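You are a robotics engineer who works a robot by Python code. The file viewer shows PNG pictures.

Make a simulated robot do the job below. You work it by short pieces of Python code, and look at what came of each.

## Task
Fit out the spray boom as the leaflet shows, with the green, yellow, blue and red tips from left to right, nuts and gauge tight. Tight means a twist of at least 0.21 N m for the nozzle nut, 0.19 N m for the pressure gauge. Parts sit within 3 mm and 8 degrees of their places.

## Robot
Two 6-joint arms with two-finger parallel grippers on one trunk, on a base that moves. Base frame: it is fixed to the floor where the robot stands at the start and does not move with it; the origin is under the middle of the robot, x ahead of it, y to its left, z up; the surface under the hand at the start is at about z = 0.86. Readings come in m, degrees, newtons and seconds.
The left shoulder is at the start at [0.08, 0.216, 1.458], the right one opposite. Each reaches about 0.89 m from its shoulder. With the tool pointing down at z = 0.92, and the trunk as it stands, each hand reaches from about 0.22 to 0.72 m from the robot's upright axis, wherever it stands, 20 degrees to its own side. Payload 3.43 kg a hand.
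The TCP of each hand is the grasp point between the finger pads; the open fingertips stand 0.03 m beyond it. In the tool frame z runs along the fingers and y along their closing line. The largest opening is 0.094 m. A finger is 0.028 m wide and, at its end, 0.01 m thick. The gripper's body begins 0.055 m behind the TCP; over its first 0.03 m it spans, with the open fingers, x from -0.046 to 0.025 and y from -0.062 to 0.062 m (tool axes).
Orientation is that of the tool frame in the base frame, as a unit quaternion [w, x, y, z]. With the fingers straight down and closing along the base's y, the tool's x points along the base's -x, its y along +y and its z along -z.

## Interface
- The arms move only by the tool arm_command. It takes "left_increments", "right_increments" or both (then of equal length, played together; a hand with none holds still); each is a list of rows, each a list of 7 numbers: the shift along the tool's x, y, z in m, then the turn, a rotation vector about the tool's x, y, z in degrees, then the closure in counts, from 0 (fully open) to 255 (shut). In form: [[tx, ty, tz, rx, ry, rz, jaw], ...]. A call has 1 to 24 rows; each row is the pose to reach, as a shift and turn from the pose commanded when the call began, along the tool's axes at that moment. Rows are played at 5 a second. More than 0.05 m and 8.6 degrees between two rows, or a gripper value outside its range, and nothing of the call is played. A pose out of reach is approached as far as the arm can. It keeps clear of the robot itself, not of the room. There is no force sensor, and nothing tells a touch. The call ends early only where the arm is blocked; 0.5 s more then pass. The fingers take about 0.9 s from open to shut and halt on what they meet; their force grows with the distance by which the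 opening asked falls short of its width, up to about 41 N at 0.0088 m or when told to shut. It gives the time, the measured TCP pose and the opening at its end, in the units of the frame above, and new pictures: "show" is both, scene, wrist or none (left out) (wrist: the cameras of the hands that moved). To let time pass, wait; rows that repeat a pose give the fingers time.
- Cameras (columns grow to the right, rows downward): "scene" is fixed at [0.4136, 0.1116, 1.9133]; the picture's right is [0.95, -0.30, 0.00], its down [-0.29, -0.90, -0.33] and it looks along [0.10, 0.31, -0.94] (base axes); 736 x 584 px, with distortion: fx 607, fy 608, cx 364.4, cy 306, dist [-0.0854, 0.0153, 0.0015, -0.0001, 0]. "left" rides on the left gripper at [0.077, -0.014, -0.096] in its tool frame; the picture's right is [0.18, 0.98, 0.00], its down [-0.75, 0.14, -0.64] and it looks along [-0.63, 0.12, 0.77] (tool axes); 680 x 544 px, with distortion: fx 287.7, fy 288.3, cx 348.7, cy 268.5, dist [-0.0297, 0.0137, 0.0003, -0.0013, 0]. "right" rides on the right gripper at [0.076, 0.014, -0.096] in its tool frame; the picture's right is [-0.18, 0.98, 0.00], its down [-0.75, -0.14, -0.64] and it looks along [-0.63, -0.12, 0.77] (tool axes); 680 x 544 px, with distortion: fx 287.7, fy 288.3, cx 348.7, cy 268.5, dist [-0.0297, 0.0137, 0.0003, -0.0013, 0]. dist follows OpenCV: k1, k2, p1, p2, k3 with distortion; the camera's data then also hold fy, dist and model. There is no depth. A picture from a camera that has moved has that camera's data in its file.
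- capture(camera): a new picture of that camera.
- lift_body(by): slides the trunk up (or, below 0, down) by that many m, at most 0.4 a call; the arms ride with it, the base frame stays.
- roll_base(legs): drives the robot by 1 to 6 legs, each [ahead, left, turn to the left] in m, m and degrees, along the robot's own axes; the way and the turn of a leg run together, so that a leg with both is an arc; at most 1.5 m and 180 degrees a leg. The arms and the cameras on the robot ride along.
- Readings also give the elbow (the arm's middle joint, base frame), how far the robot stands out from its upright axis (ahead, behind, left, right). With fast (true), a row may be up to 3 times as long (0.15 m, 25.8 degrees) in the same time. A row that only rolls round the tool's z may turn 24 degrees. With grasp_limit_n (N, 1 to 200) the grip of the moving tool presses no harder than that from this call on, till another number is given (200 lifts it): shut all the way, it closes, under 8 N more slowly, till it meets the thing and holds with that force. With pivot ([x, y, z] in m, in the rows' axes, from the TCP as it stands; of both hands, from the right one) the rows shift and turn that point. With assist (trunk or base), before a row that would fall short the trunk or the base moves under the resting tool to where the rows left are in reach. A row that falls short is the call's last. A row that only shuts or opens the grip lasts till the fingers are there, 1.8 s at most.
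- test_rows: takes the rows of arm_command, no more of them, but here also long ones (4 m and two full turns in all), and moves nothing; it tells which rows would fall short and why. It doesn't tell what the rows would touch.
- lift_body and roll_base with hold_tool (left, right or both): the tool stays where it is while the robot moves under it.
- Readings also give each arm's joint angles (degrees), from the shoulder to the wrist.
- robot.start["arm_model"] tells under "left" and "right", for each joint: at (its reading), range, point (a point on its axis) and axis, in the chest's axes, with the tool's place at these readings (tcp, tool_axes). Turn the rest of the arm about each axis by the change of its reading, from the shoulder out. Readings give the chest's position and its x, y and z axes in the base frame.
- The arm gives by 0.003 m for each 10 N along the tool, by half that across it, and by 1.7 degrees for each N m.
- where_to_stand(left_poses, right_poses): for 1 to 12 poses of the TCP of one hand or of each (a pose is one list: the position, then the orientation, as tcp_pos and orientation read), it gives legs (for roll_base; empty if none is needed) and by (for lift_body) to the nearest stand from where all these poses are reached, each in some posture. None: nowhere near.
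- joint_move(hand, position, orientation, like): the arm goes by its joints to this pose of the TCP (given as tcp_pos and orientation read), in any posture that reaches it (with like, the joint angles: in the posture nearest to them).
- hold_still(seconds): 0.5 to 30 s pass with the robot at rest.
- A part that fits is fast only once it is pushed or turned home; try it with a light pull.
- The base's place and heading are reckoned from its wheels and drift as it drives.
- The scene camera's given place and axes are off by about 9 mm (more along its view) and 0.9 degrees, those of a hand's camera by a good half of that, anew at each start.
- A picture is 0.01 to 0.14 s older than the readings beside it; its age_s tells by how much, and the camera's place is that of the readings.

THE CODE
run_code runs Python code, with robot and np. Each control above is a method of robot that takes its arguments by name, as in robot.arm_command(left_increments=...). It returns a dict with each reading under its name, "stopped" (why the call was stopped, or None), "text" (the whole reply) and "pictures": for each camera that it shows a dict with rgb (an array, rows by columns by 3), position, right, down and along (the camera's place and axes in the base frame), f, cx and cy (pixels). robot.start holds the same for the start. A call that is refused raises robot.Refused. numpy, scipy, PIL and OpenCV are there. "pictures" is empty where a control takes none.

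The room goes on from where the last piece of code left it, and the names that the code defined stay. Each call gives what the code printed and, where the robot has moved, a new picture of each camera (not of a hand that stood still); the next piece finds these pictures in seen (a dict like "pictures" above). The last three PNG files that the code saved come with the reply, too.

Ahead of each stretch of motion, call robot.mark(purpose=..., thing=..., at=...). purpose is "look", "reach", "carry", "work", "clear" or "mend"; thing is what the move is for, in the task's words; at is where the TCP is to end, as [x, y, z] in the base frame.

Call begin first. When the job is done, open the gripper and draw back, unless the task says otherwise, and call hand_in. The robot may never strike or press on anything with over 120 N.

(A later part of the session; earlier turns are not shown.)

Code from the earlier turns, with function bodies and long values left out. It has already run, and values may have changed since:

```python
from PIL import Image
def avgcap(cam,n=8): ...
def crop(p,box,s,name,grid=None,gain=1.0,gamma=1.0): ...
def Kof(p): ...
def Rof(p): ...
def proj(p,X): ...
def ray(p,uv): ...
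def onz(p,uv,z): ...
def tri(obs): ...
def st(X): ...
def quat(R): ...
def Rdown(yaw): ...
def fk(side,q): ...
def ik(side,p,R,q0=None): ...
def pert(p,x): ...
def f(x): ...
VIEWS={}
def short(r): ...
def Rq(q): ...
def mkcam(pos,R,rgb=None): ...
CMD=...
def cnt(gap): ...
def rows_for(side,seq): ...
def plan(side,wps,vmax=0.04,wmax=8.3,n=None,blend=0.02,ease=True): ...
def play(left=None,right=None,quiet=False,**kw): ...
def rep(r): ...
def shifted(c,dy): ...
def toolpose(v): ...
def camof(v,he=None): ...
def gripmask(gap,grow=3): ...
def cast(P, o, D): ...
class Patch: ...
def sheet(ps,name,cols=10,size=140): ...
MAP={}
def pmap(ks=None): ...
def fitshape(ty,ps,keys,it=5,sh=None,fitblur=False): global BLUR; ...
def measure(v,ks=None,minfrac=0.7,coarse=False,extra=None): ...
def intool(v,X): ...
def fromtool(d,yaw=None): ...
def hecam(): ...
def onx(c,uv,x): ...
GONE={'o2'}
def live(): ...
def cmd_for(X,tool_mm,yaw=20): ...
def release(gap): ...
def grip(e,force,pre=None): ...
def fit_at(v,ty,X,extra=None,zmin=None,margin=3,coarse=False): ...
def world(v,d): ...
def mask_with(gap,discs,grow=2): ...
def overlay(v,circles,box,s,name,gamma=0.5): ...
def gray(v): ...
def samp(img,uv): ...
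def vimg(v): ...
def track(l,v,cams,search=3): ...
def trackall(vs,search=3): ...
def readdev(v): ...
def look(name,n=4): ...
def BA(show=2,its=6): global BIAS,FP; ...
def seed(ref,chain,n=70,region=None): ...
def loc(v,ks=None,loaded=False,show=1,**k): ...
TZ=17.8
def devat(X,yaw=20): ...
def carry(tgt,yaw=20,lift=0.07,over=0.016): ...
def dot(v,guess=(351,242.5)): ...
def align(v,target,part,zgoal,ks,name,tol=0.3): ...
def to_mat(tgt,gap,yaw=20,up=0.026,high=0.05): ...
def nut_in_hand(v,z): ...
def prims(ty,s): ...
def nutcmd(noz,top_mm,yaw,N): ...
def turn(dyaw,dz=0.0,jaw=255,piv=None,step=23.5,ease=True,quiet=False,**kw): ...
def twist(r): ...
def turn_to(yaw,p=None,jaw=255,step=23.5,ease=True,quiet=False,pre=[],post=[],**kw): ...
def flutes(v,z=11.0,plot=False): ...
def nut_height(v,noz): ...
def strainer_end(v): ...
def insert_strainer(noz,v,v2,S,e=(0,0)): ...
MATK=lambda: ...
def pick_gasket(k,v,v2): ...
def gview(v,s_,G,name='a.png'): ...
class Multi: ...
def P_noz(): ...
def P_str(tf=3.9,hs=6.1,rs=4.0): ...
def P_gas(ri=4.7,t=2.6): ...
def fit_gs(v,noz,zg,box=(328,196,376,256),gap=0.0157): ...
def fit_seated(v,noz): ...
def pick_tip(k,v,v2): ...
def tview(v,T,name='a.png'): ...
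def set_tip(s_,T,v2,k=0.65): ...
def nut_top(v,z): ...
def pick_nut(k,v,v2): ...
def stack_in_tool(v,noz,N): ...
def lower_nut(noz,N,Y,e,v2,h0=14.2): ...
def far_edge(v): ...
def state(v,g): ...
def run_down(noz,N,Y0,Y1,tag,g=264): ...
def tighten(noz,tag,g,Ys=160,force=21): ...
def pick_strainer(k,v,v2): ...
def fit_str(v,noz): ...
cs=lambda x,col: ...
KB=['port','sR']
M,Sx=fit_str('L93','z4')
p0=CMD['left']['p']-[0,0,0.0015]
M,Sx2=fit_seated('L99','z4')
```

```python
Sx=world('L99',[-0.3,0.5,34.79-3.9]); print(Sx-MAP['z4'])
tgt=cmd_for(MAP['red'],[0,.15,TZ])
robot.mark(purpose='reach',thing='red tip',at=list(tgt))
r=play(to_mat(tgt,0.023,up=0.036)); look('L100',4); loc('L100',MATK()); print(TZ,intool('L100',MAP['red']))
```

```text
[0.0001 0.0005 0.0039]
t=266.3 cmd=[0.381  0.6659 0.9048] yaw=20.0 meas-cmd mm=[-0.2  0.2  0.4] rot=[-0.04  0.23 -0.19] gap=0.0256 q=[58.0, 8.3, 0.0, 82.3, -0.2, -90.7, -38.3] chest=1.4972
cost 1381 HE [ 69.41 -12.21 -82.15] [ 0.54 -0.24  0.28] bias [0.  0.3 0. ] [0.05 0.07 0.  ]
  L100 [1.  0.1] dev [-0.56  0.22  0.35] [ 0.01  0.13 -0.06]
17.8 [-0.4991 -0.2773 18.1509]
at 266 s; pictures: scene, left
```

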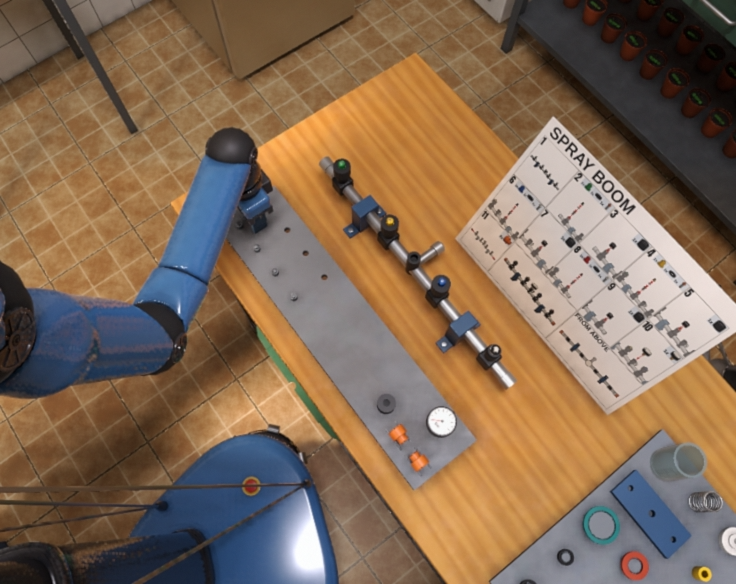

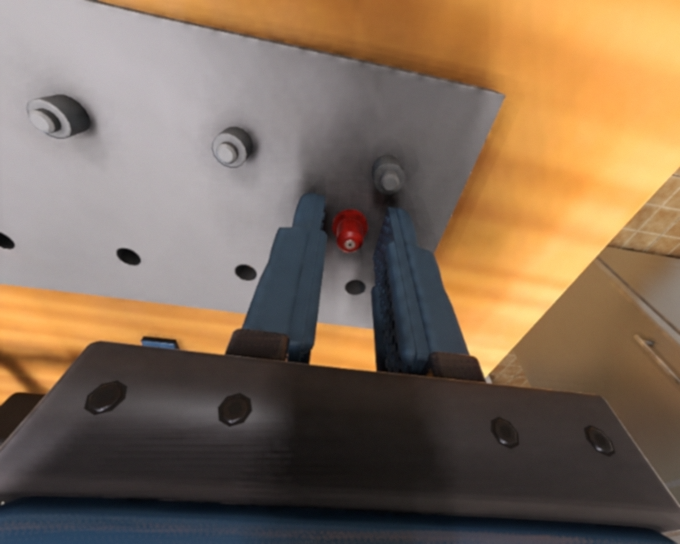

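```python
e=intool('L100',MAP['red'])-[0,0.15,18.0]; e*=[0.7,0.7,0.8]
r=grip(e,15); assert 0.0095<r['left_finger_gap']<0.012
look('L101',4); GONE.add('red')
seed('L100',['L101'],60); trackall(['L101'],4); BA(1,3)
z=intool('L101',MAP['red'])[2]; T=onz(hecam(),dot('L101',(351,243)),z/1000)*1000; print('tip in hand',T,intool('L101',MAP['red'])); assert abs(T[1]-0.15)<0.5
tgt=cmd_for(Sx+[0,0,.009],T+[0,0,16])
robot.mark(purpose='carry',thing='red tip',at=list(tgt))
r=play(carry(tgt,over=0.016)); look('L102',5); loc('L102',KB); s_,T=tview('L102',T)
```

```text
t=269.2 cmd=[0.3814 0.6657 0.9047] yaw=20.0 meas-cmd mm=[-0.4  1.3  0.4] rot=[ 0.04 -0.23 -0.3 ] gap=0.0109 q=[58.1, 8.3, 0.0, 82.3, 0.2, -90.6, -38.4] chest=1.4973
seeded 9
cost 1384 HE [ 69.41 -12.21 -82.15] [ 0.54 -0.24  0.29] bias [0.  0.3 0. ] [0.05 0.07 0.  ]
  L101 [6.  0.3] dev [-0.3   0.31  0.37] [-0.06 -0.16 -0.08]
tip in hand [-1.7067  0.0461 18.047 ] [ 0.1984  0.0691 18.047 ]
t=273.7 cmd=[0.7008 0.283  1.0039] yaw=20.0 meas-cmd mm=[0.5 1.1 0.2] rot=[ 0.21  0.15 -0.08] gap=0.0108 q=[-4.1, 30.5, 0.0, 67.0, -0.2, -97.6, 23.9] chest=1.4972
cost 1409 HE [ 69.42 -12.21 -82.15] [ 0.54 -0.24  0.28] bias [0.  0.3 0. ] [ 0.05  0.07 -0.  ]
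  L102 [41.   0.7] dev [-0.55  0.23  0.02] [ 0.11 -0.   -0.12]
tip [-1.6903  0.087  18.047 ] strainer [-2.1127 -0.4297 43.0693]
at 274 s; pictures: scene, left, a.png
```

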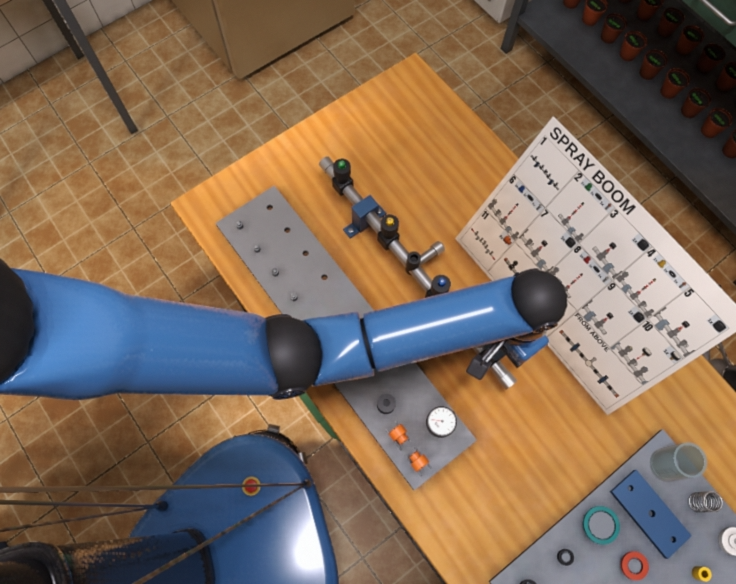

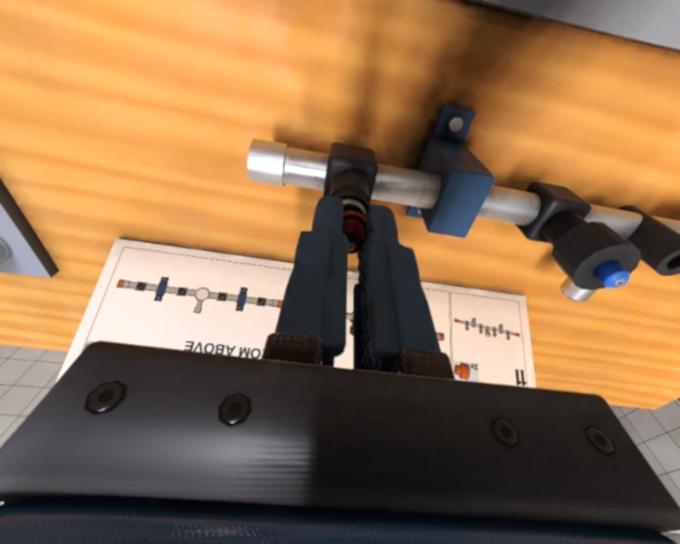

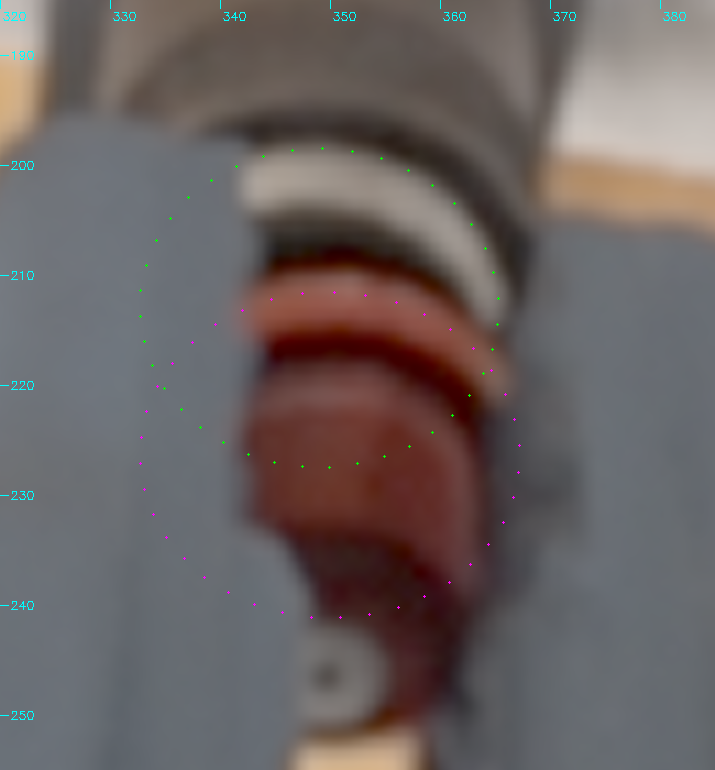

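```python
robot.mark(purpose='carry',thing='red tip',at=list(CMD['left']['p']-[0,0,0.0065]))
s_,T=set_tip(s_,T,'L103',k=0.6)
```

```text
t=274.9 cmd=[0.7011 0.2828 0.9973] yaw=20.0 meas-cmd mm=[-0.5  0.9  0.7] rot=[ 0.15 -0.21 -0.19] gap=0.0108 q=[-4.1, 30.7, 0.0, 65.7, -0.2, -96.3, 23.9] chest=1.4973
cost 1430 HE [ 69.42 -12.21 -82.15] [ 0.54 -0.24  0.29] bias [0.  0.3 0. ] [ 0.05  0.07 -0.  ]
  L103 [41.   0.6] dev [0.5  0.28 0.94] [ 0.08 -0.08 -0.12]
tip [-1.6898  0.0885 18.047 ] strainer [-0.8222  0.2309 37.363 ]
at 275 s; pictures: scene, left, a.png
```

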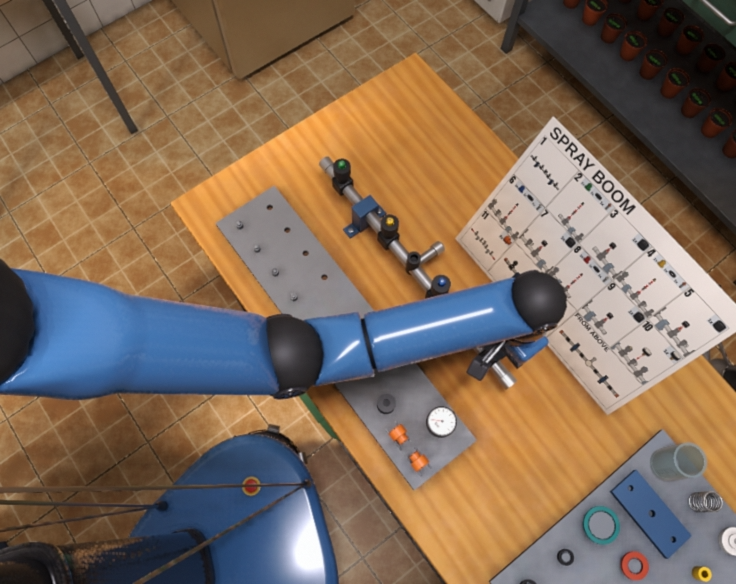

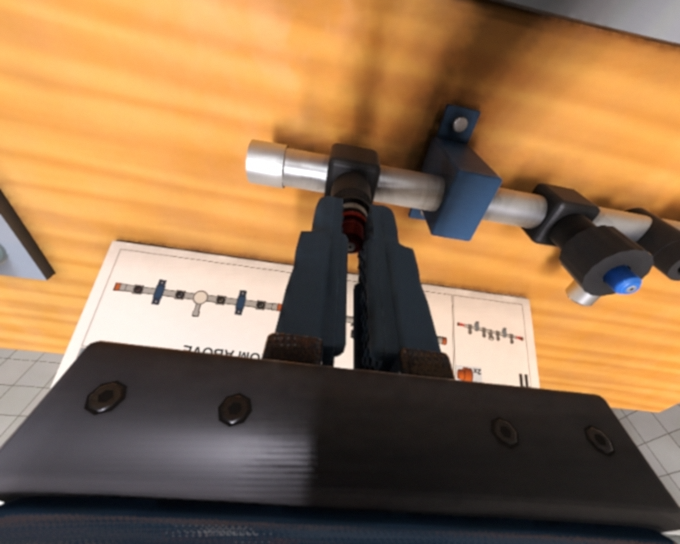

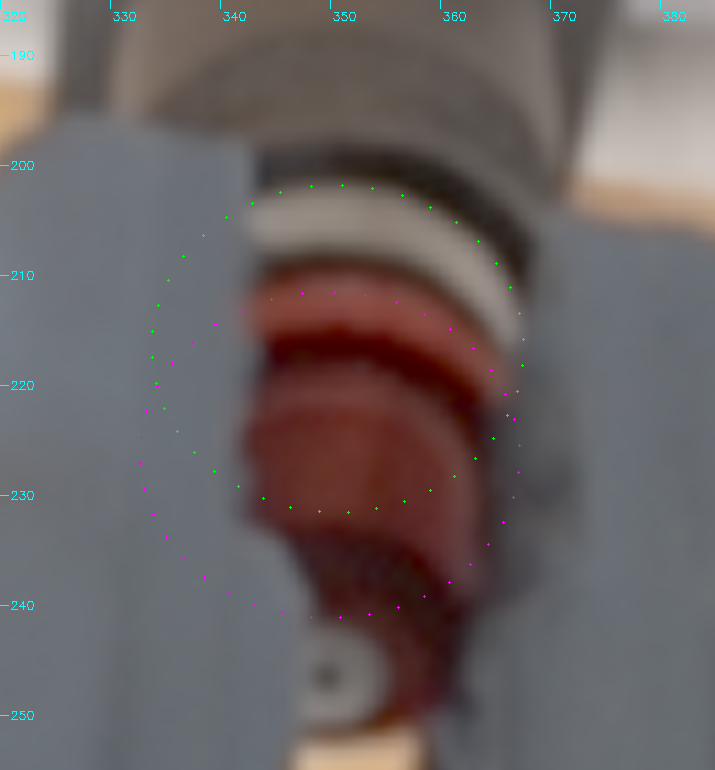

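```python
robot.mark(purpose='clear',thing='red tip',at=list(CMD['left']['p']))
release(0.026); look('L104',5); GONE.add('z4'); loc('L104',KB)
Image.fromarray(np.hstack([crop(VIEWS[v],(324,186,380,256),9,None,10,gamma=0.45) for v in ('L58','L82','L104')])).save('a.png')
for v,n in (('L58','z2'),('L82','z3'),('L104','z4')):
    z=intool(v,MAP[n]); d=dot(v,(351,245)); print(v,z,d,onz(hecam(),d,(z[2]-22.6)/1000)*1000-z)
print(MAP['n4'])
```

```text
cost 1445 HE [ 69.42 -12.21 -82.15] [ 0.54 -0.24  0.29] bias [ 0.   0.3 -0. ] [ 0.05  0.06 -0.  ]
  L104 [38.   0.7] dev [-0.52  0.81 -0.87] [ 0.06 -0.08 -0.11]
L58 [-0.2603  0.0875 40.3754] [350.3 245. ] [ -0.4191   0.0762 -22.6   ]
L82 [ 1.7576 -0.2939 39.8661] [351.5 242.4] [ -0.6741   0.647  -22.6   ]
L104 [-1.3916 -1.0762 39.4766] [354.5 243.8] [  2.2764   2.7494 -22.6   ]
[0.5126 0.2616 0.8934]
at 276 s; pictures: scene, left, a.png
```

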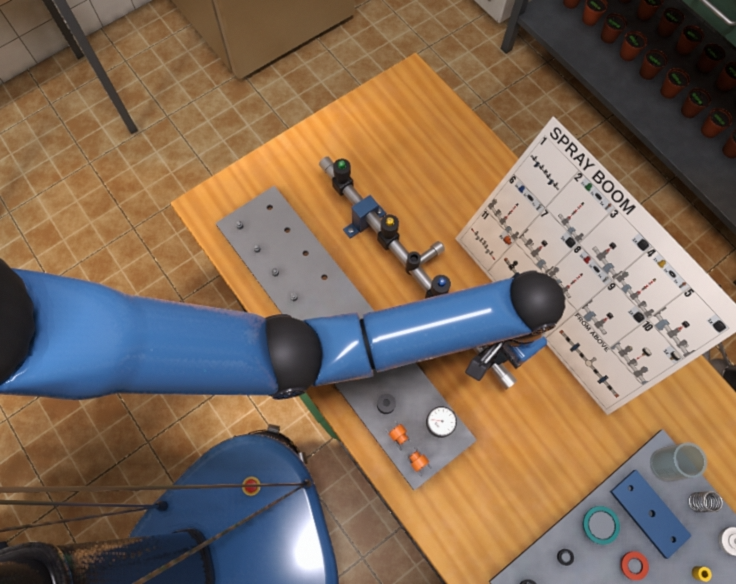

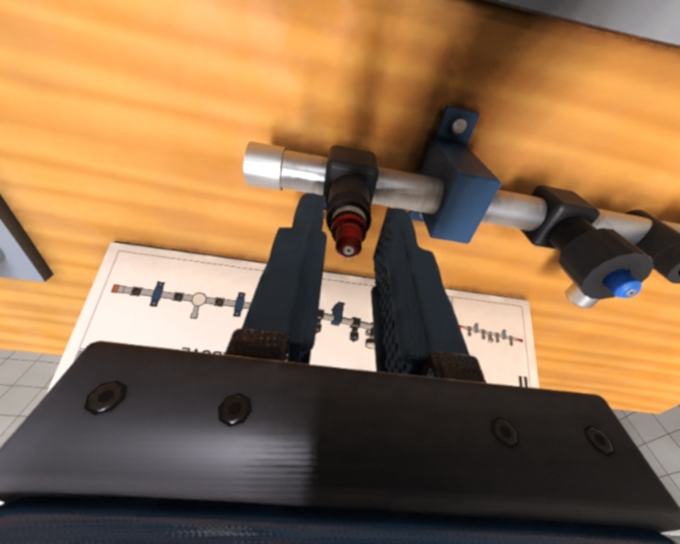

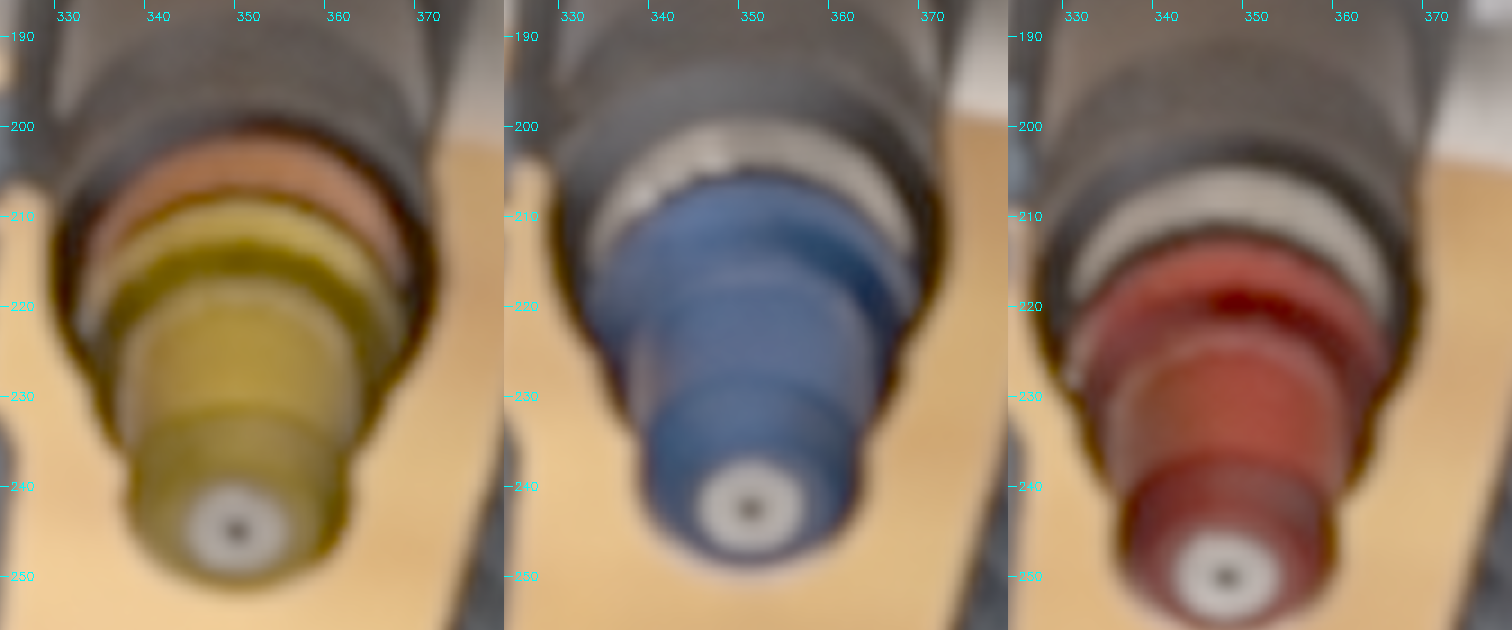

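```python
print(dot('L104',(348,250)))
S3=avgcap('scene',8); VIEWS['S3']=S3
Image.fromarray(np.vstack([crop(VIEWS['L85'],(440,215,620,335),6,None,10,gamma=0.7),crop(VIEWS['L86'],(460,240,640,360),6,None,10,gamma=0.7)])).save('a.png')
crop(S3,(360,380,480,490),9,'b.png',10,gamma=0.8);
Image.fromarray(np.hstack([VIEWS['R1']['rgb'].astype(np.uint8),VIEWS['R2']['rgb'].astype(np.uint8)])).save('c.png')
```

```text
[348.3 250.1]
at 276 s; pictures: a.png, b.png, c.png
```

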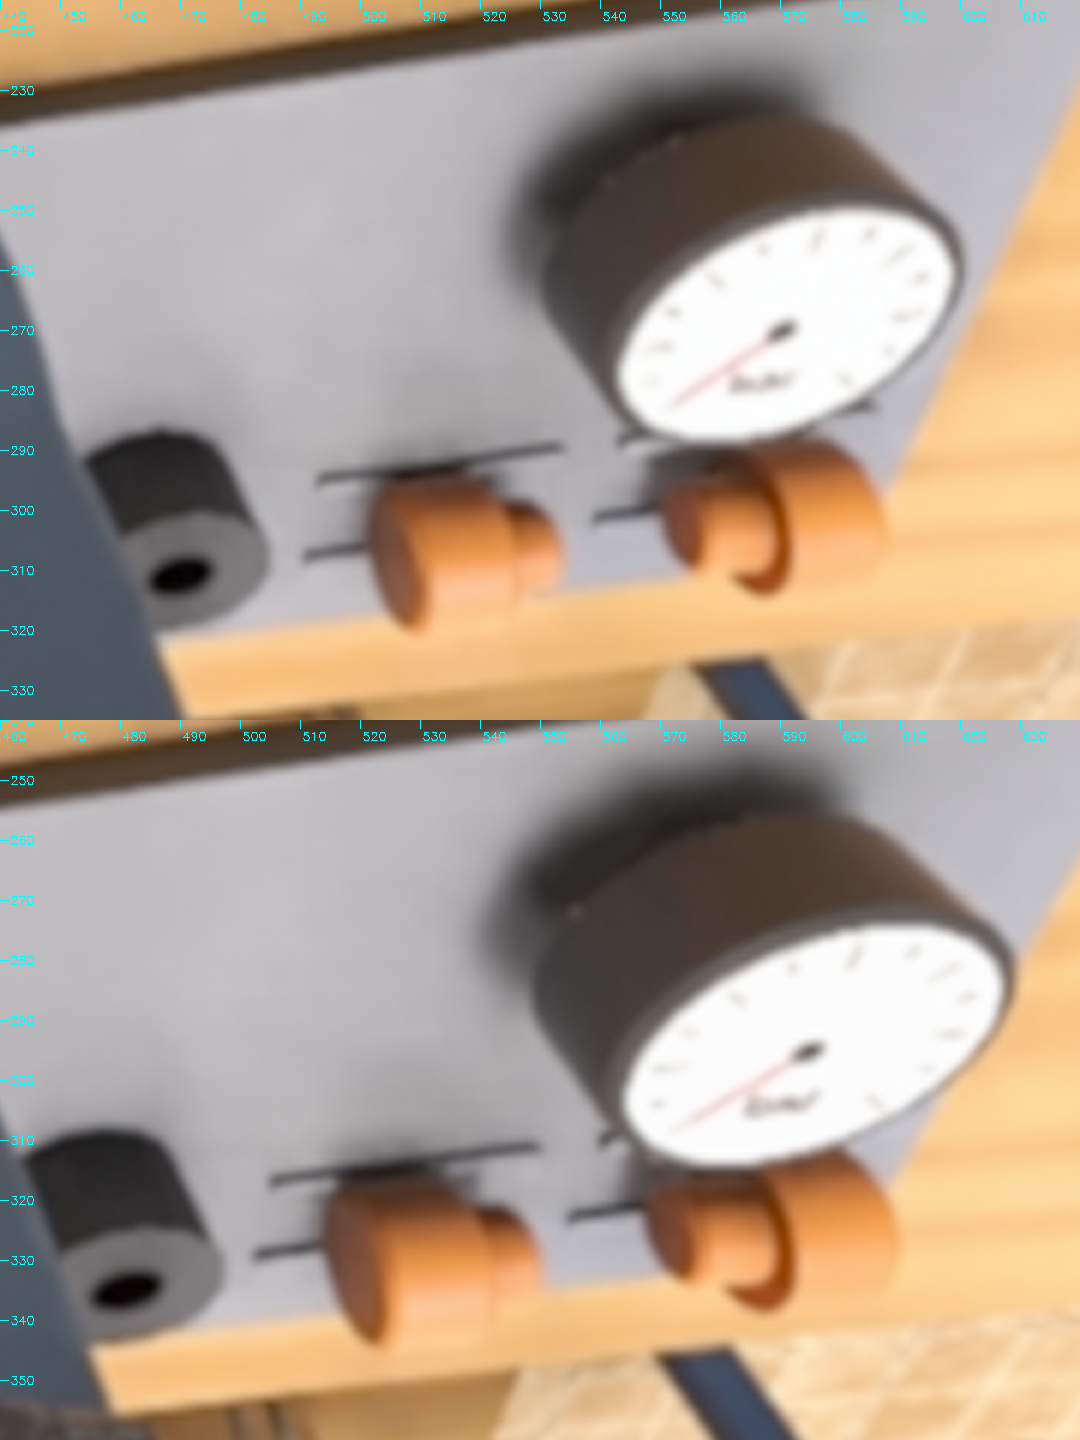

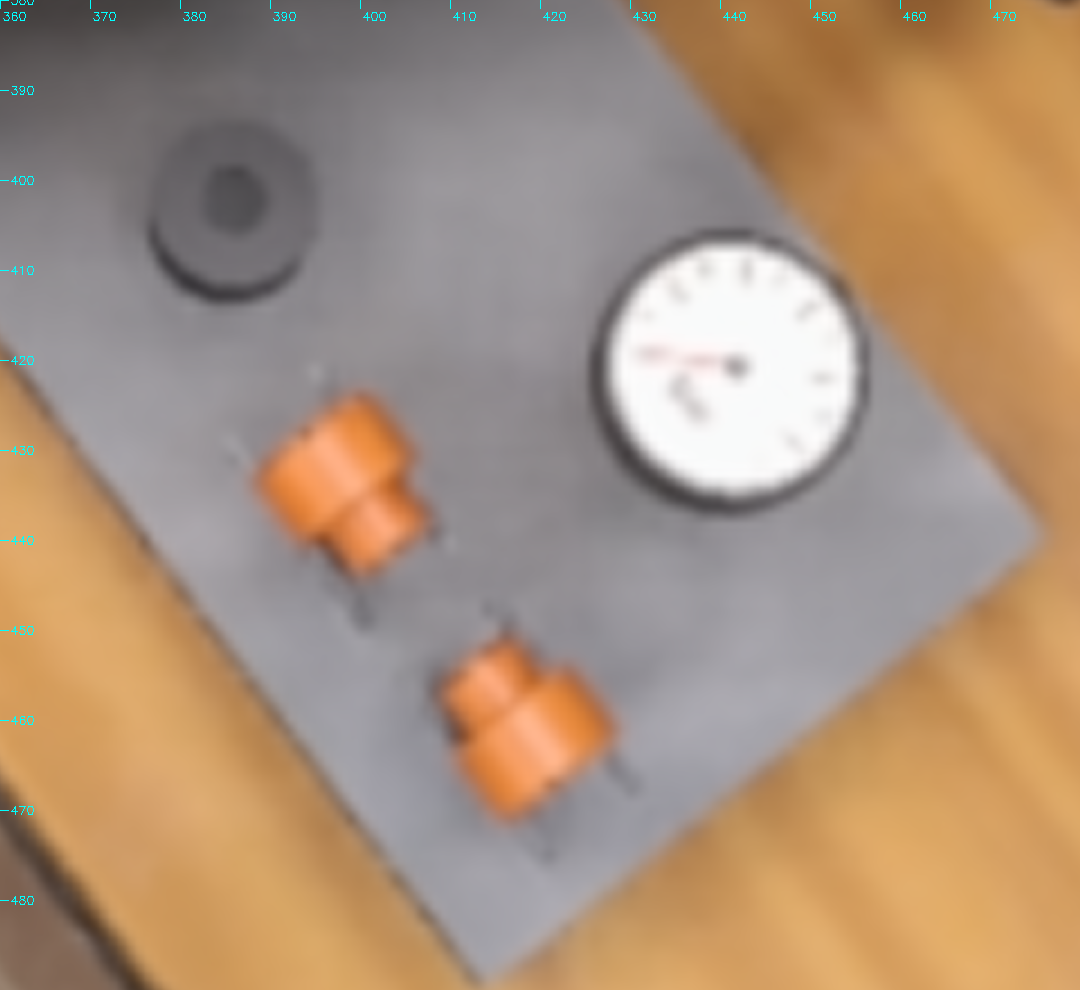

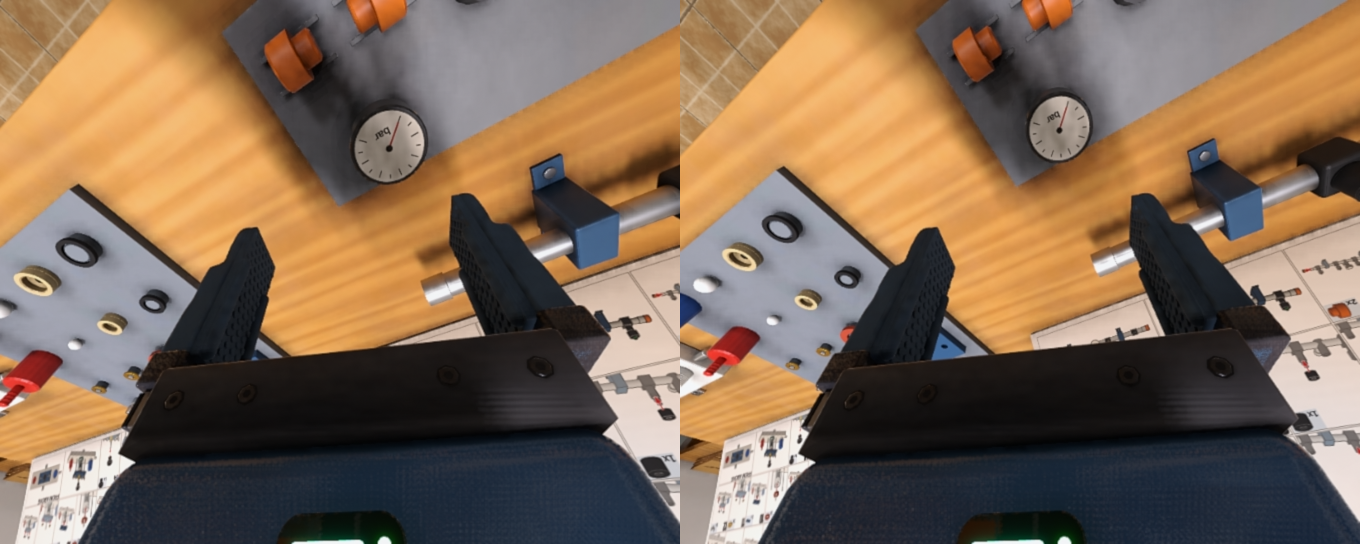

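```python
tgt=cmd_for(MAP['n4'],[0,.15,11.8],110)
robot.mark(purpose='reach',thing='nozzle nut',at=list(tgt))
r=play(to_mat(tgt,0.046,110)); look('L105',6); measure('L105',['n4'],coarse=True); trackall(['L105'],4); BA(1); print(intool('L105',MAP['n4']), nut_top('L105',intool('L105',MAP['n4'])[2]))
```

```text
t=279.1 cmd=[0.5127 0.2617 0.9052] yaw=110.0 meas-cmd mm=[ 1.1 -0.2  0.5] rot=[ 0.25 -0.04  0.11] gap=0.0456 q=[-9.9, -0.7, 0.0, 93.0, -0.3, -92.3, 119.9] chest=1.4972
cost 1449 HE [ 69.4  -12.22 -82.14] [ 0.54 -0.24  0.28] bias [ 0.   0.3 -0. ] [ 0.05  0.06 -0.  ]
  L105 [1.  0.4] dev [-0.45 -0.68 -0.18] [ 0.17 -0.11  0.07]
[-0.6563 -1.3065 11.5659] (array([-0.8707, -1.3766, 11.5659]), np.float64(6.168830087663459))
at 279 s; pictures: scene, left
```

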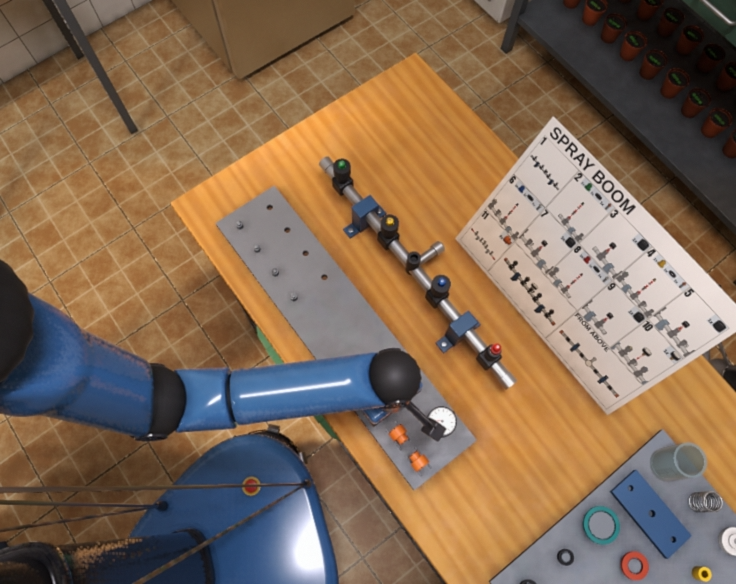

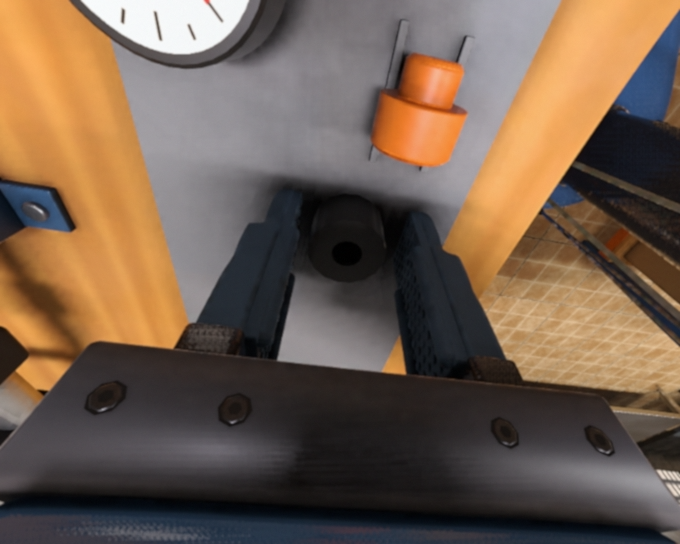

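```python
N=pick_nut('n4','L105','L106'); Y0,Y1=163,-172
tgt=nutcmd('z4',49.5,Y0,N)
robot.mark(purpose='carry',thing='nozzle nut',at=list(tgt))
r=play(carry(tgt,Y0,over=.012)); look('L107',6); measure('L107',['port'],minfrac=.85,coarse=True); trackall(['L107'],4); BA(1)
N,_=nut_top('L107',12); s_,p=stack_in_tool('L107','z4',N); z=intool('L107',MAP['z4']); print('N',N,'stack',s_,'map',z,p.frac)
cs=lambda x,col:[(x[0],x[1],z[2],8.25,col),(x[0],x[1],z[2]-6.7,8.1,col),(x[0],x[1],z[2],10.9,col)]
Image.fromarray(np.hstack([overlay('L107',cs(x,(0,255,0)),(320,160,380,215),12,None,0.5) for x in (z,s_)])).save('a.png')
```

```text
t=281.4 cmd=[0.5136 0.2627 0.9052] yaw=110.0 meas-cmd mm=[-1.2  0.6 -0.8] rot=[0.32 0.06 0.11] gap=0.0313 q=[-9.7, -0.6, 0.0, 92.9, -0.3, -92.3, 119.7] chest=1.4972
nut in hand [-0.8206  0.2264 12.    ] 6.238042261473363
t=284.2 cmd=[0.7032 0.2831 1.0184] yaw=163.0 meas-cmd mm=[-0.4  1.5 -0.7] rot=[ 0.34 -0.05 -0.02] gap=0.0313 q=[-4.1, 31.0, 0.0, 68.8, -0.3, -99.7, 166.8] chest=1.4972
cost 1458 HE [ 69.38 -12.22 -82.13] [ 0.54 -0.25  0.28] bias [ 0.   0.3 -0. ] [ 0.05  0.06 -0.  ]
  L107 [1.  0.6] dev [-0.53  0.56  0.03] [ 0.15 -0.11 -0.06]
N [-0.6848  0.2559 12.    ] stack [-0.2085  0.71   61.533 ] map [-0.1634  0.7739 61.5328] 0.48624595469255666
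at 284 s; pictures: scene, left, a.png
```

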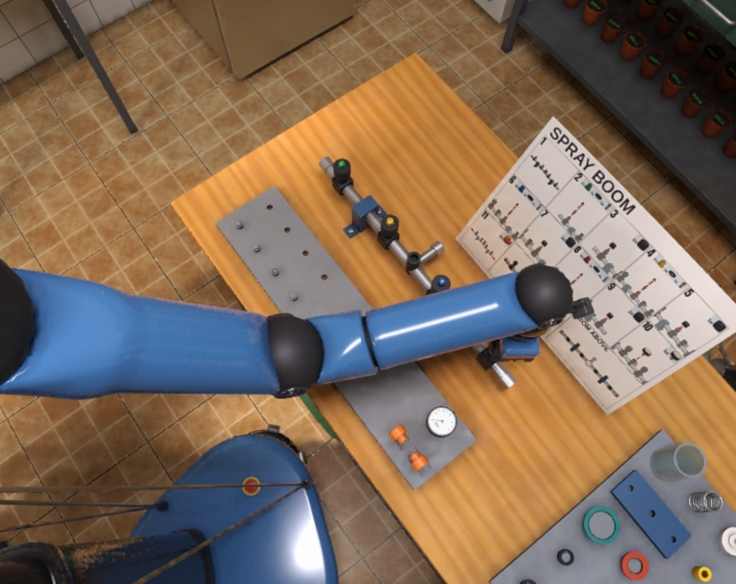

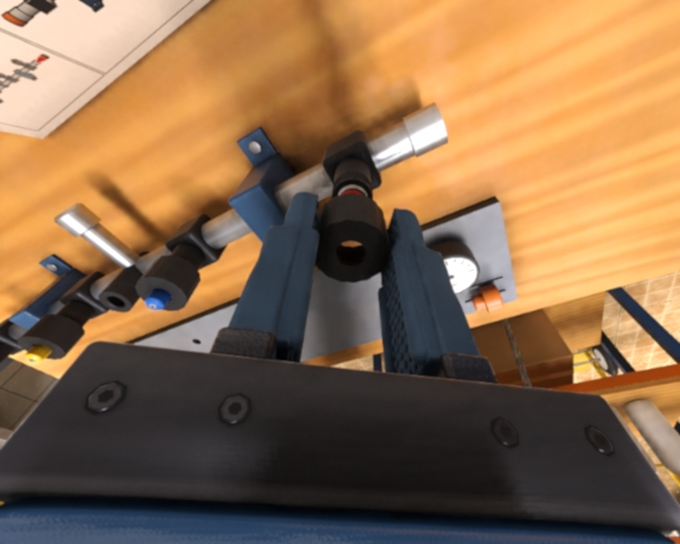

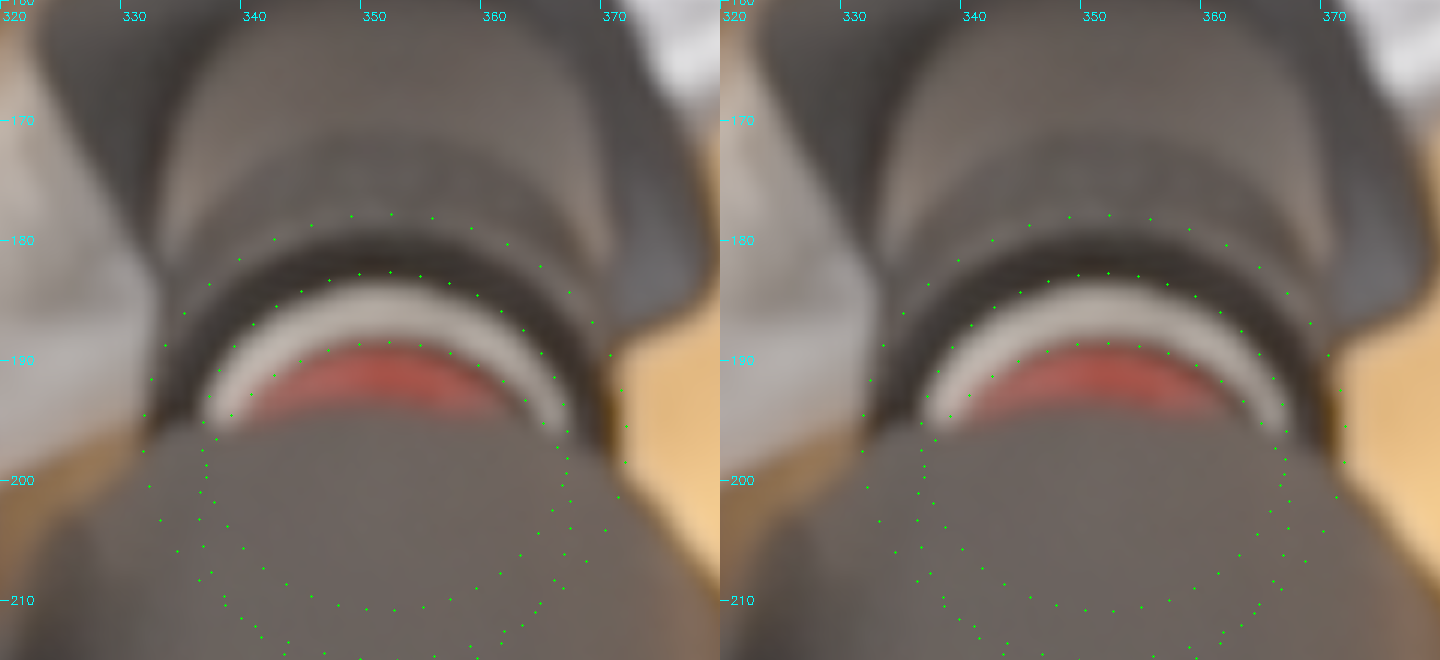

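```python
r=lower_nut('z4',N,Y0,(0.2,0.25),'L108'); VIEWS['L108']['sig']=(0.003,np.radians(0.4))
g=state('L108',263)
crop(VIEWS['L108'],(305,170,395,295),6,'a.png',10,gamma=0.45);
```

```text
t=286.1 cmd=[0.7032 0.2829 0.9831] yaw=163.0 meas-cmd mm=[-0.8  0.8  1.5] rot=[ 0.34 -0.05 -0.14] gap=0.0316 q=[-4.2, 31.2, 0.0, 62.5, -0.3, -93.7, 166.9] chest=1.498
L108 dot [350.6 263. ] far edge 282.0 diff 19.0 flutes (np.float64(0.11), np.float64(6.2))
at 286 s; pictures: scene, left, a.png
```

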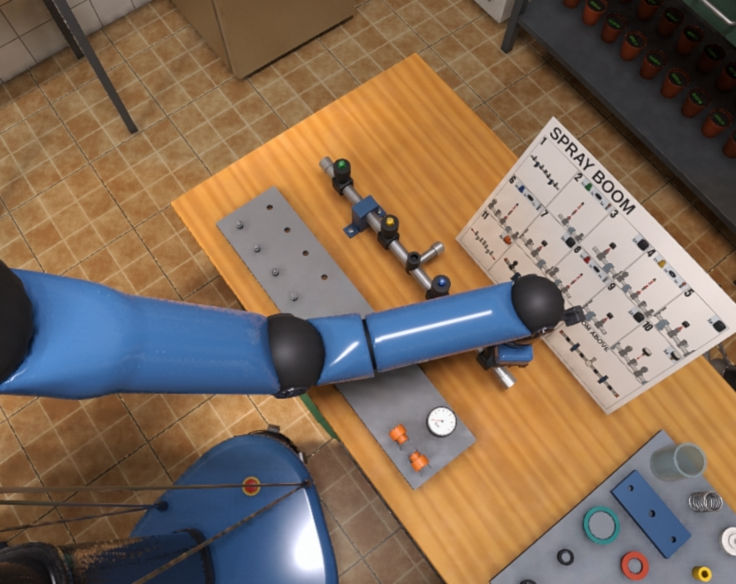

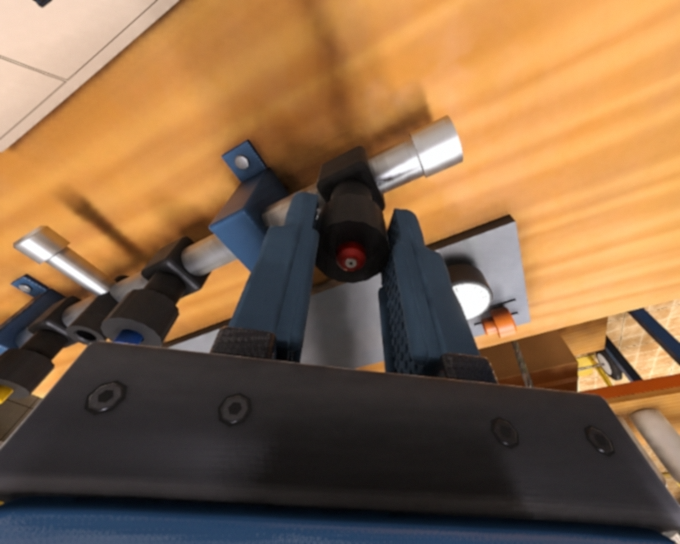

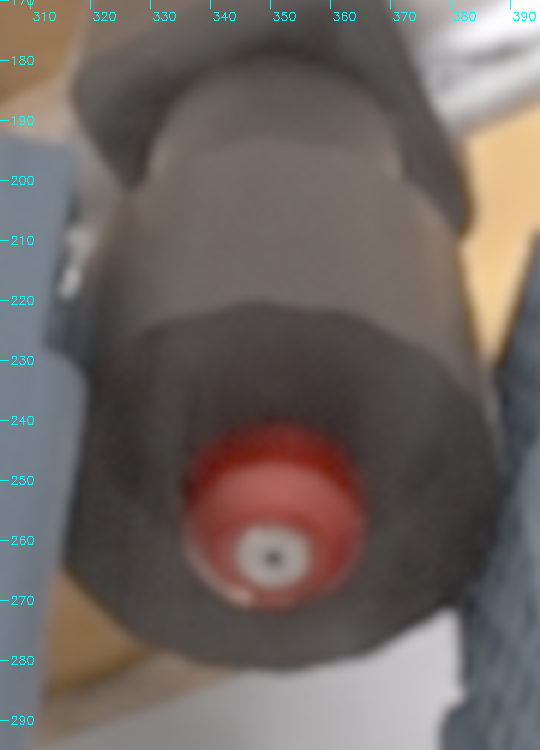

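```python
g=run_down('z4',N,Y0,Y1,'L109',g=264)
```

```text
t=289.8 cmd=[0.7031 0.2832 0.9826] yaw=-172.0 meas-cmd mm=[-0.1  0.7  2.4] rot=[ 0.    0.   -0.32] gap=0.0316 q=[-4.0, 31.2, 0.0, 62.3, 0.0, -93.5, -168.4] chest=1.4979
L109a dot [351.2 265.8] far edge 281.8 diff 16.0 flutes (np.float64(0.09), np.float64(6.8))
t=298.8 cmd=[0.7024 0.2832 0.9823] yaw=-172.0 meas-cmd mm=[-0.6 -0.1  0.3] rot=[-0.01  0.11 -0.09] gap=0.0309 q=[-4.1, 31.0, 0.0, 62.6, 0.0, -93.6, -168.1] chest=1.496
yaw lag: joints -0.20  tcp -0.09  cam -0.09
L109b dot [351.4 266.9] far edge 280.7 diff 13.8 flutes (np.float64(0.05), np.float64(2.5))
t=308.0 cmd=[0.7024 0.2832 0.9809] yaw=-172.0 meas-cmd mm=[ 0.1  0.7 -0.2] rot=[ 0.02 -0.34 -0.09] gap=0.0302 q=[-4.1, 30.8, 0.0, 62.5, -0.2, -93.0, -168.1] chest=1.4961
yaw lag: joints -0.20  tcp -0.09  cam -0.14
L109c dot [351.1 270.7] far edge 283.0 diff 12.3 flutes (np.float64(0.15), np.float64(-0.2))
at 308 s; pictures: scene, left, a.png
```

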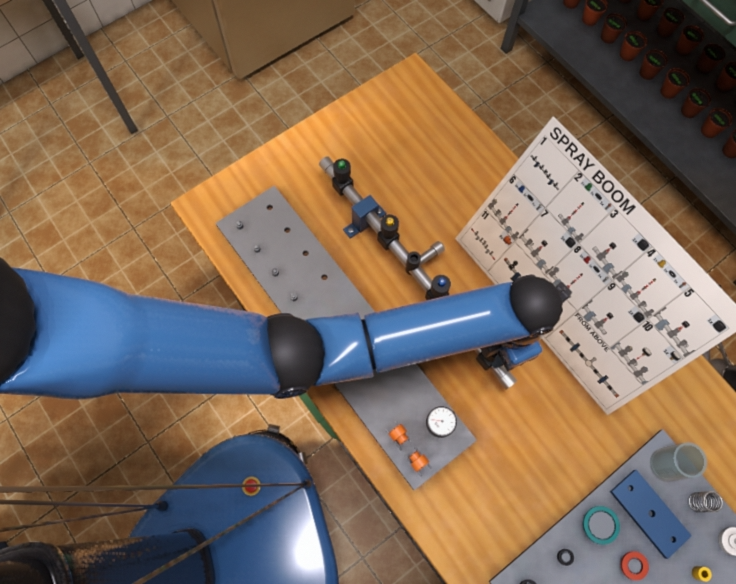

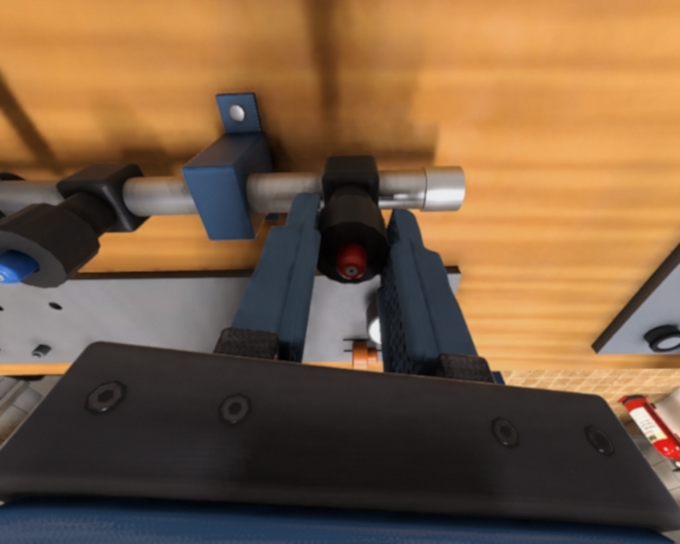

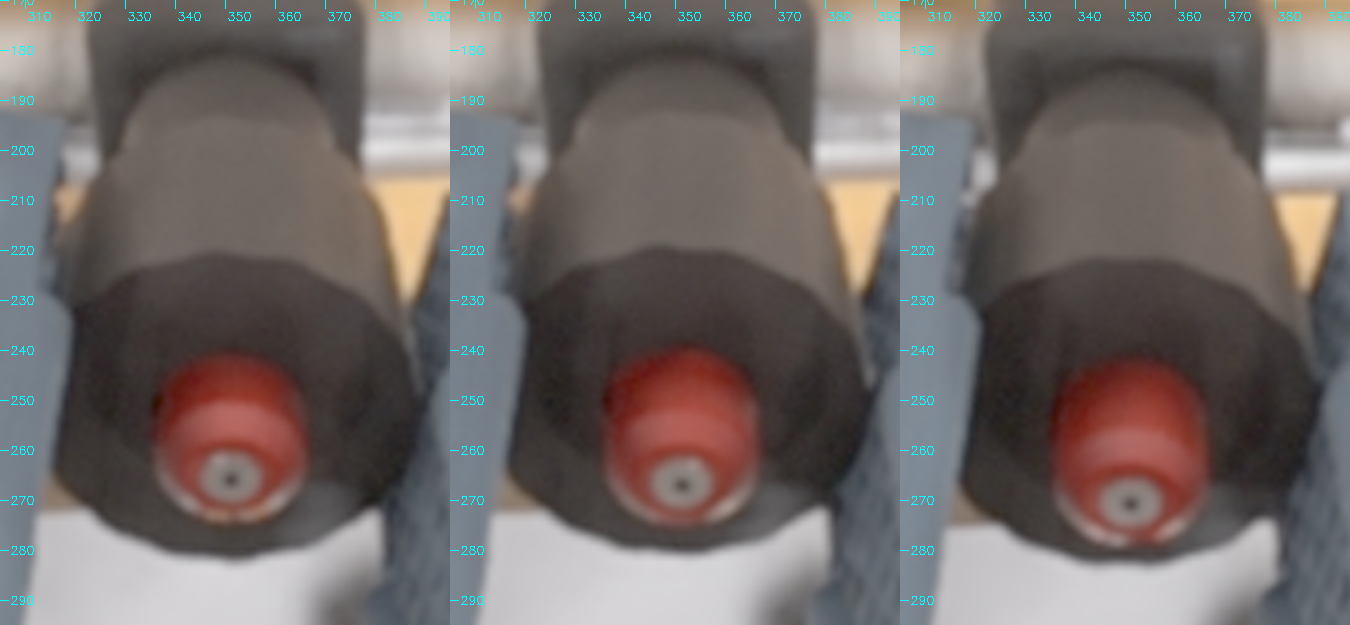

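```python
g=tighten('z4','L110',g)
```

```text
t=315.1 cmd=[0.7024 0.2832 0.981 ] yaw=53.0 meas-cmd mm=[-0.3  0.   0.6] rot=[ 0.1  -0.21  0.13] gap=0.0301 q=[-4.1, 30.7, 0.0, 62.7, -0.1, -93.3, 57.1] chest=1.4969
yaw lag: joints 0.00  tcp 0.13  cam 0.13
L110a dot [348.5 269.1] far edge 280.6 diff 11.5 flutes (np.float64(0.12), np.float64(9.5))
t=316.3 cmd=[0.7024 0.2832 0.981 ] yaw=20.0 meas-cmd mm=[-0.5  0.3  0.5] rot=[ 0.02 -0.11  0.62] gap=0.0301 q=[-4.1, 30.9, 0.0, 62.4, 0.0, -93.1, 24.5] chest=1.4972
yaw lag: joints 0.40  tcp 0.62  cam 0.53
L110b dot [348.6 269.6] far edge 284.1 diff 14.5 flutes (np.float64(0.42), np.float64(10.3))
lags 0.24365234123634524 0.674443212446805
at 316 s; pictures: scene, left, a.png
```

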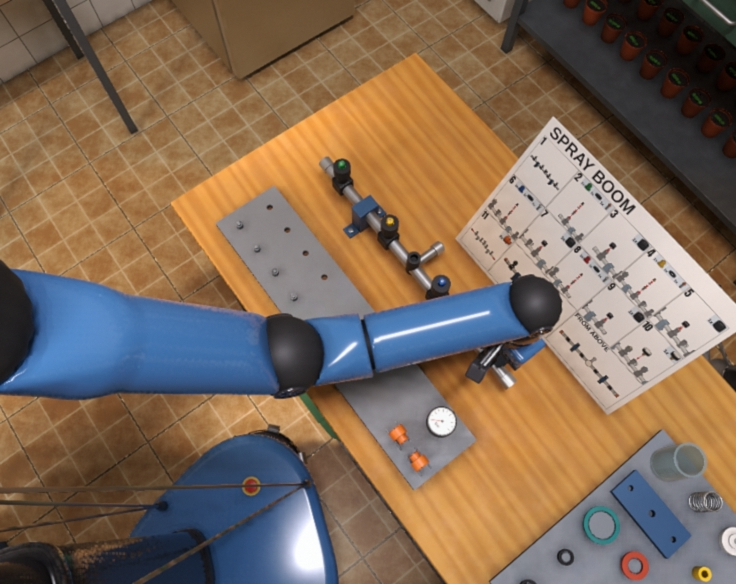

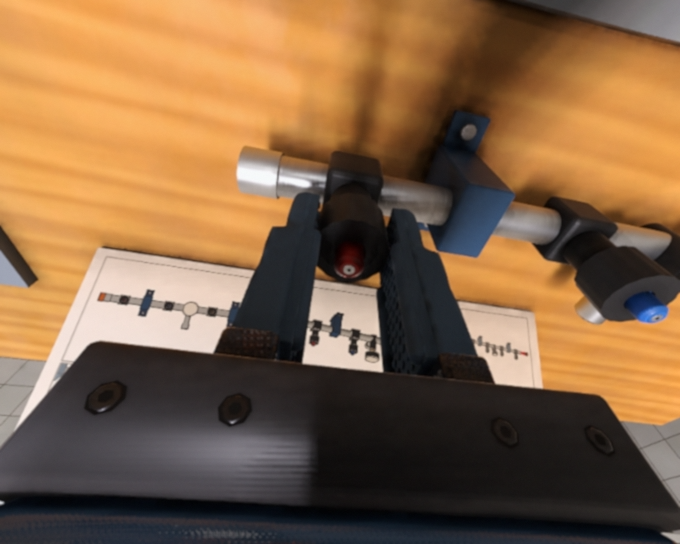

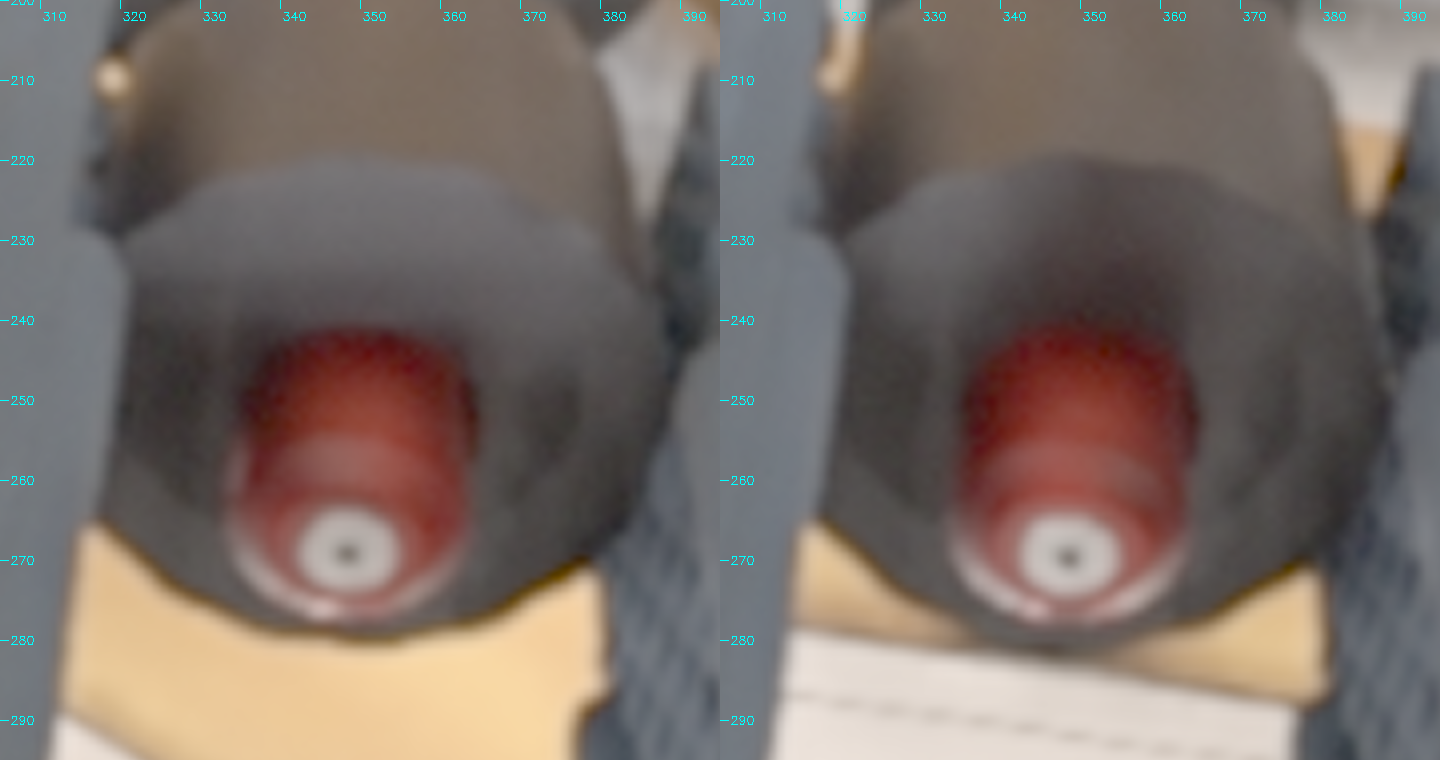

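```python
r=turn_to(10,step=5); l=twist(r); look('L110c',4); g=state('L110c',g); print(l)
```

```text
t=317.0 cmd=[0.7024 0.2832 0.981 ] yaw=10.0 meas-cmd mm=[-0.4  0.4  0.5] rot=[ 0.01 -0.11  0.78] gap=0.0301 q=[-4.1, 30.8, 0.0, 62.6, -0.1, -93.2, 14.6] chest=1.4971
yaw lag: joints 0.50  tcp 0.78  cam 0.64
L110c dot [348.7 269.6] far edge 282.6 diff 13.0 flutes (np.float64(0.28), np.float64(11.0))
0.7973857716402186
at 317 s; pictures: scene, left
```

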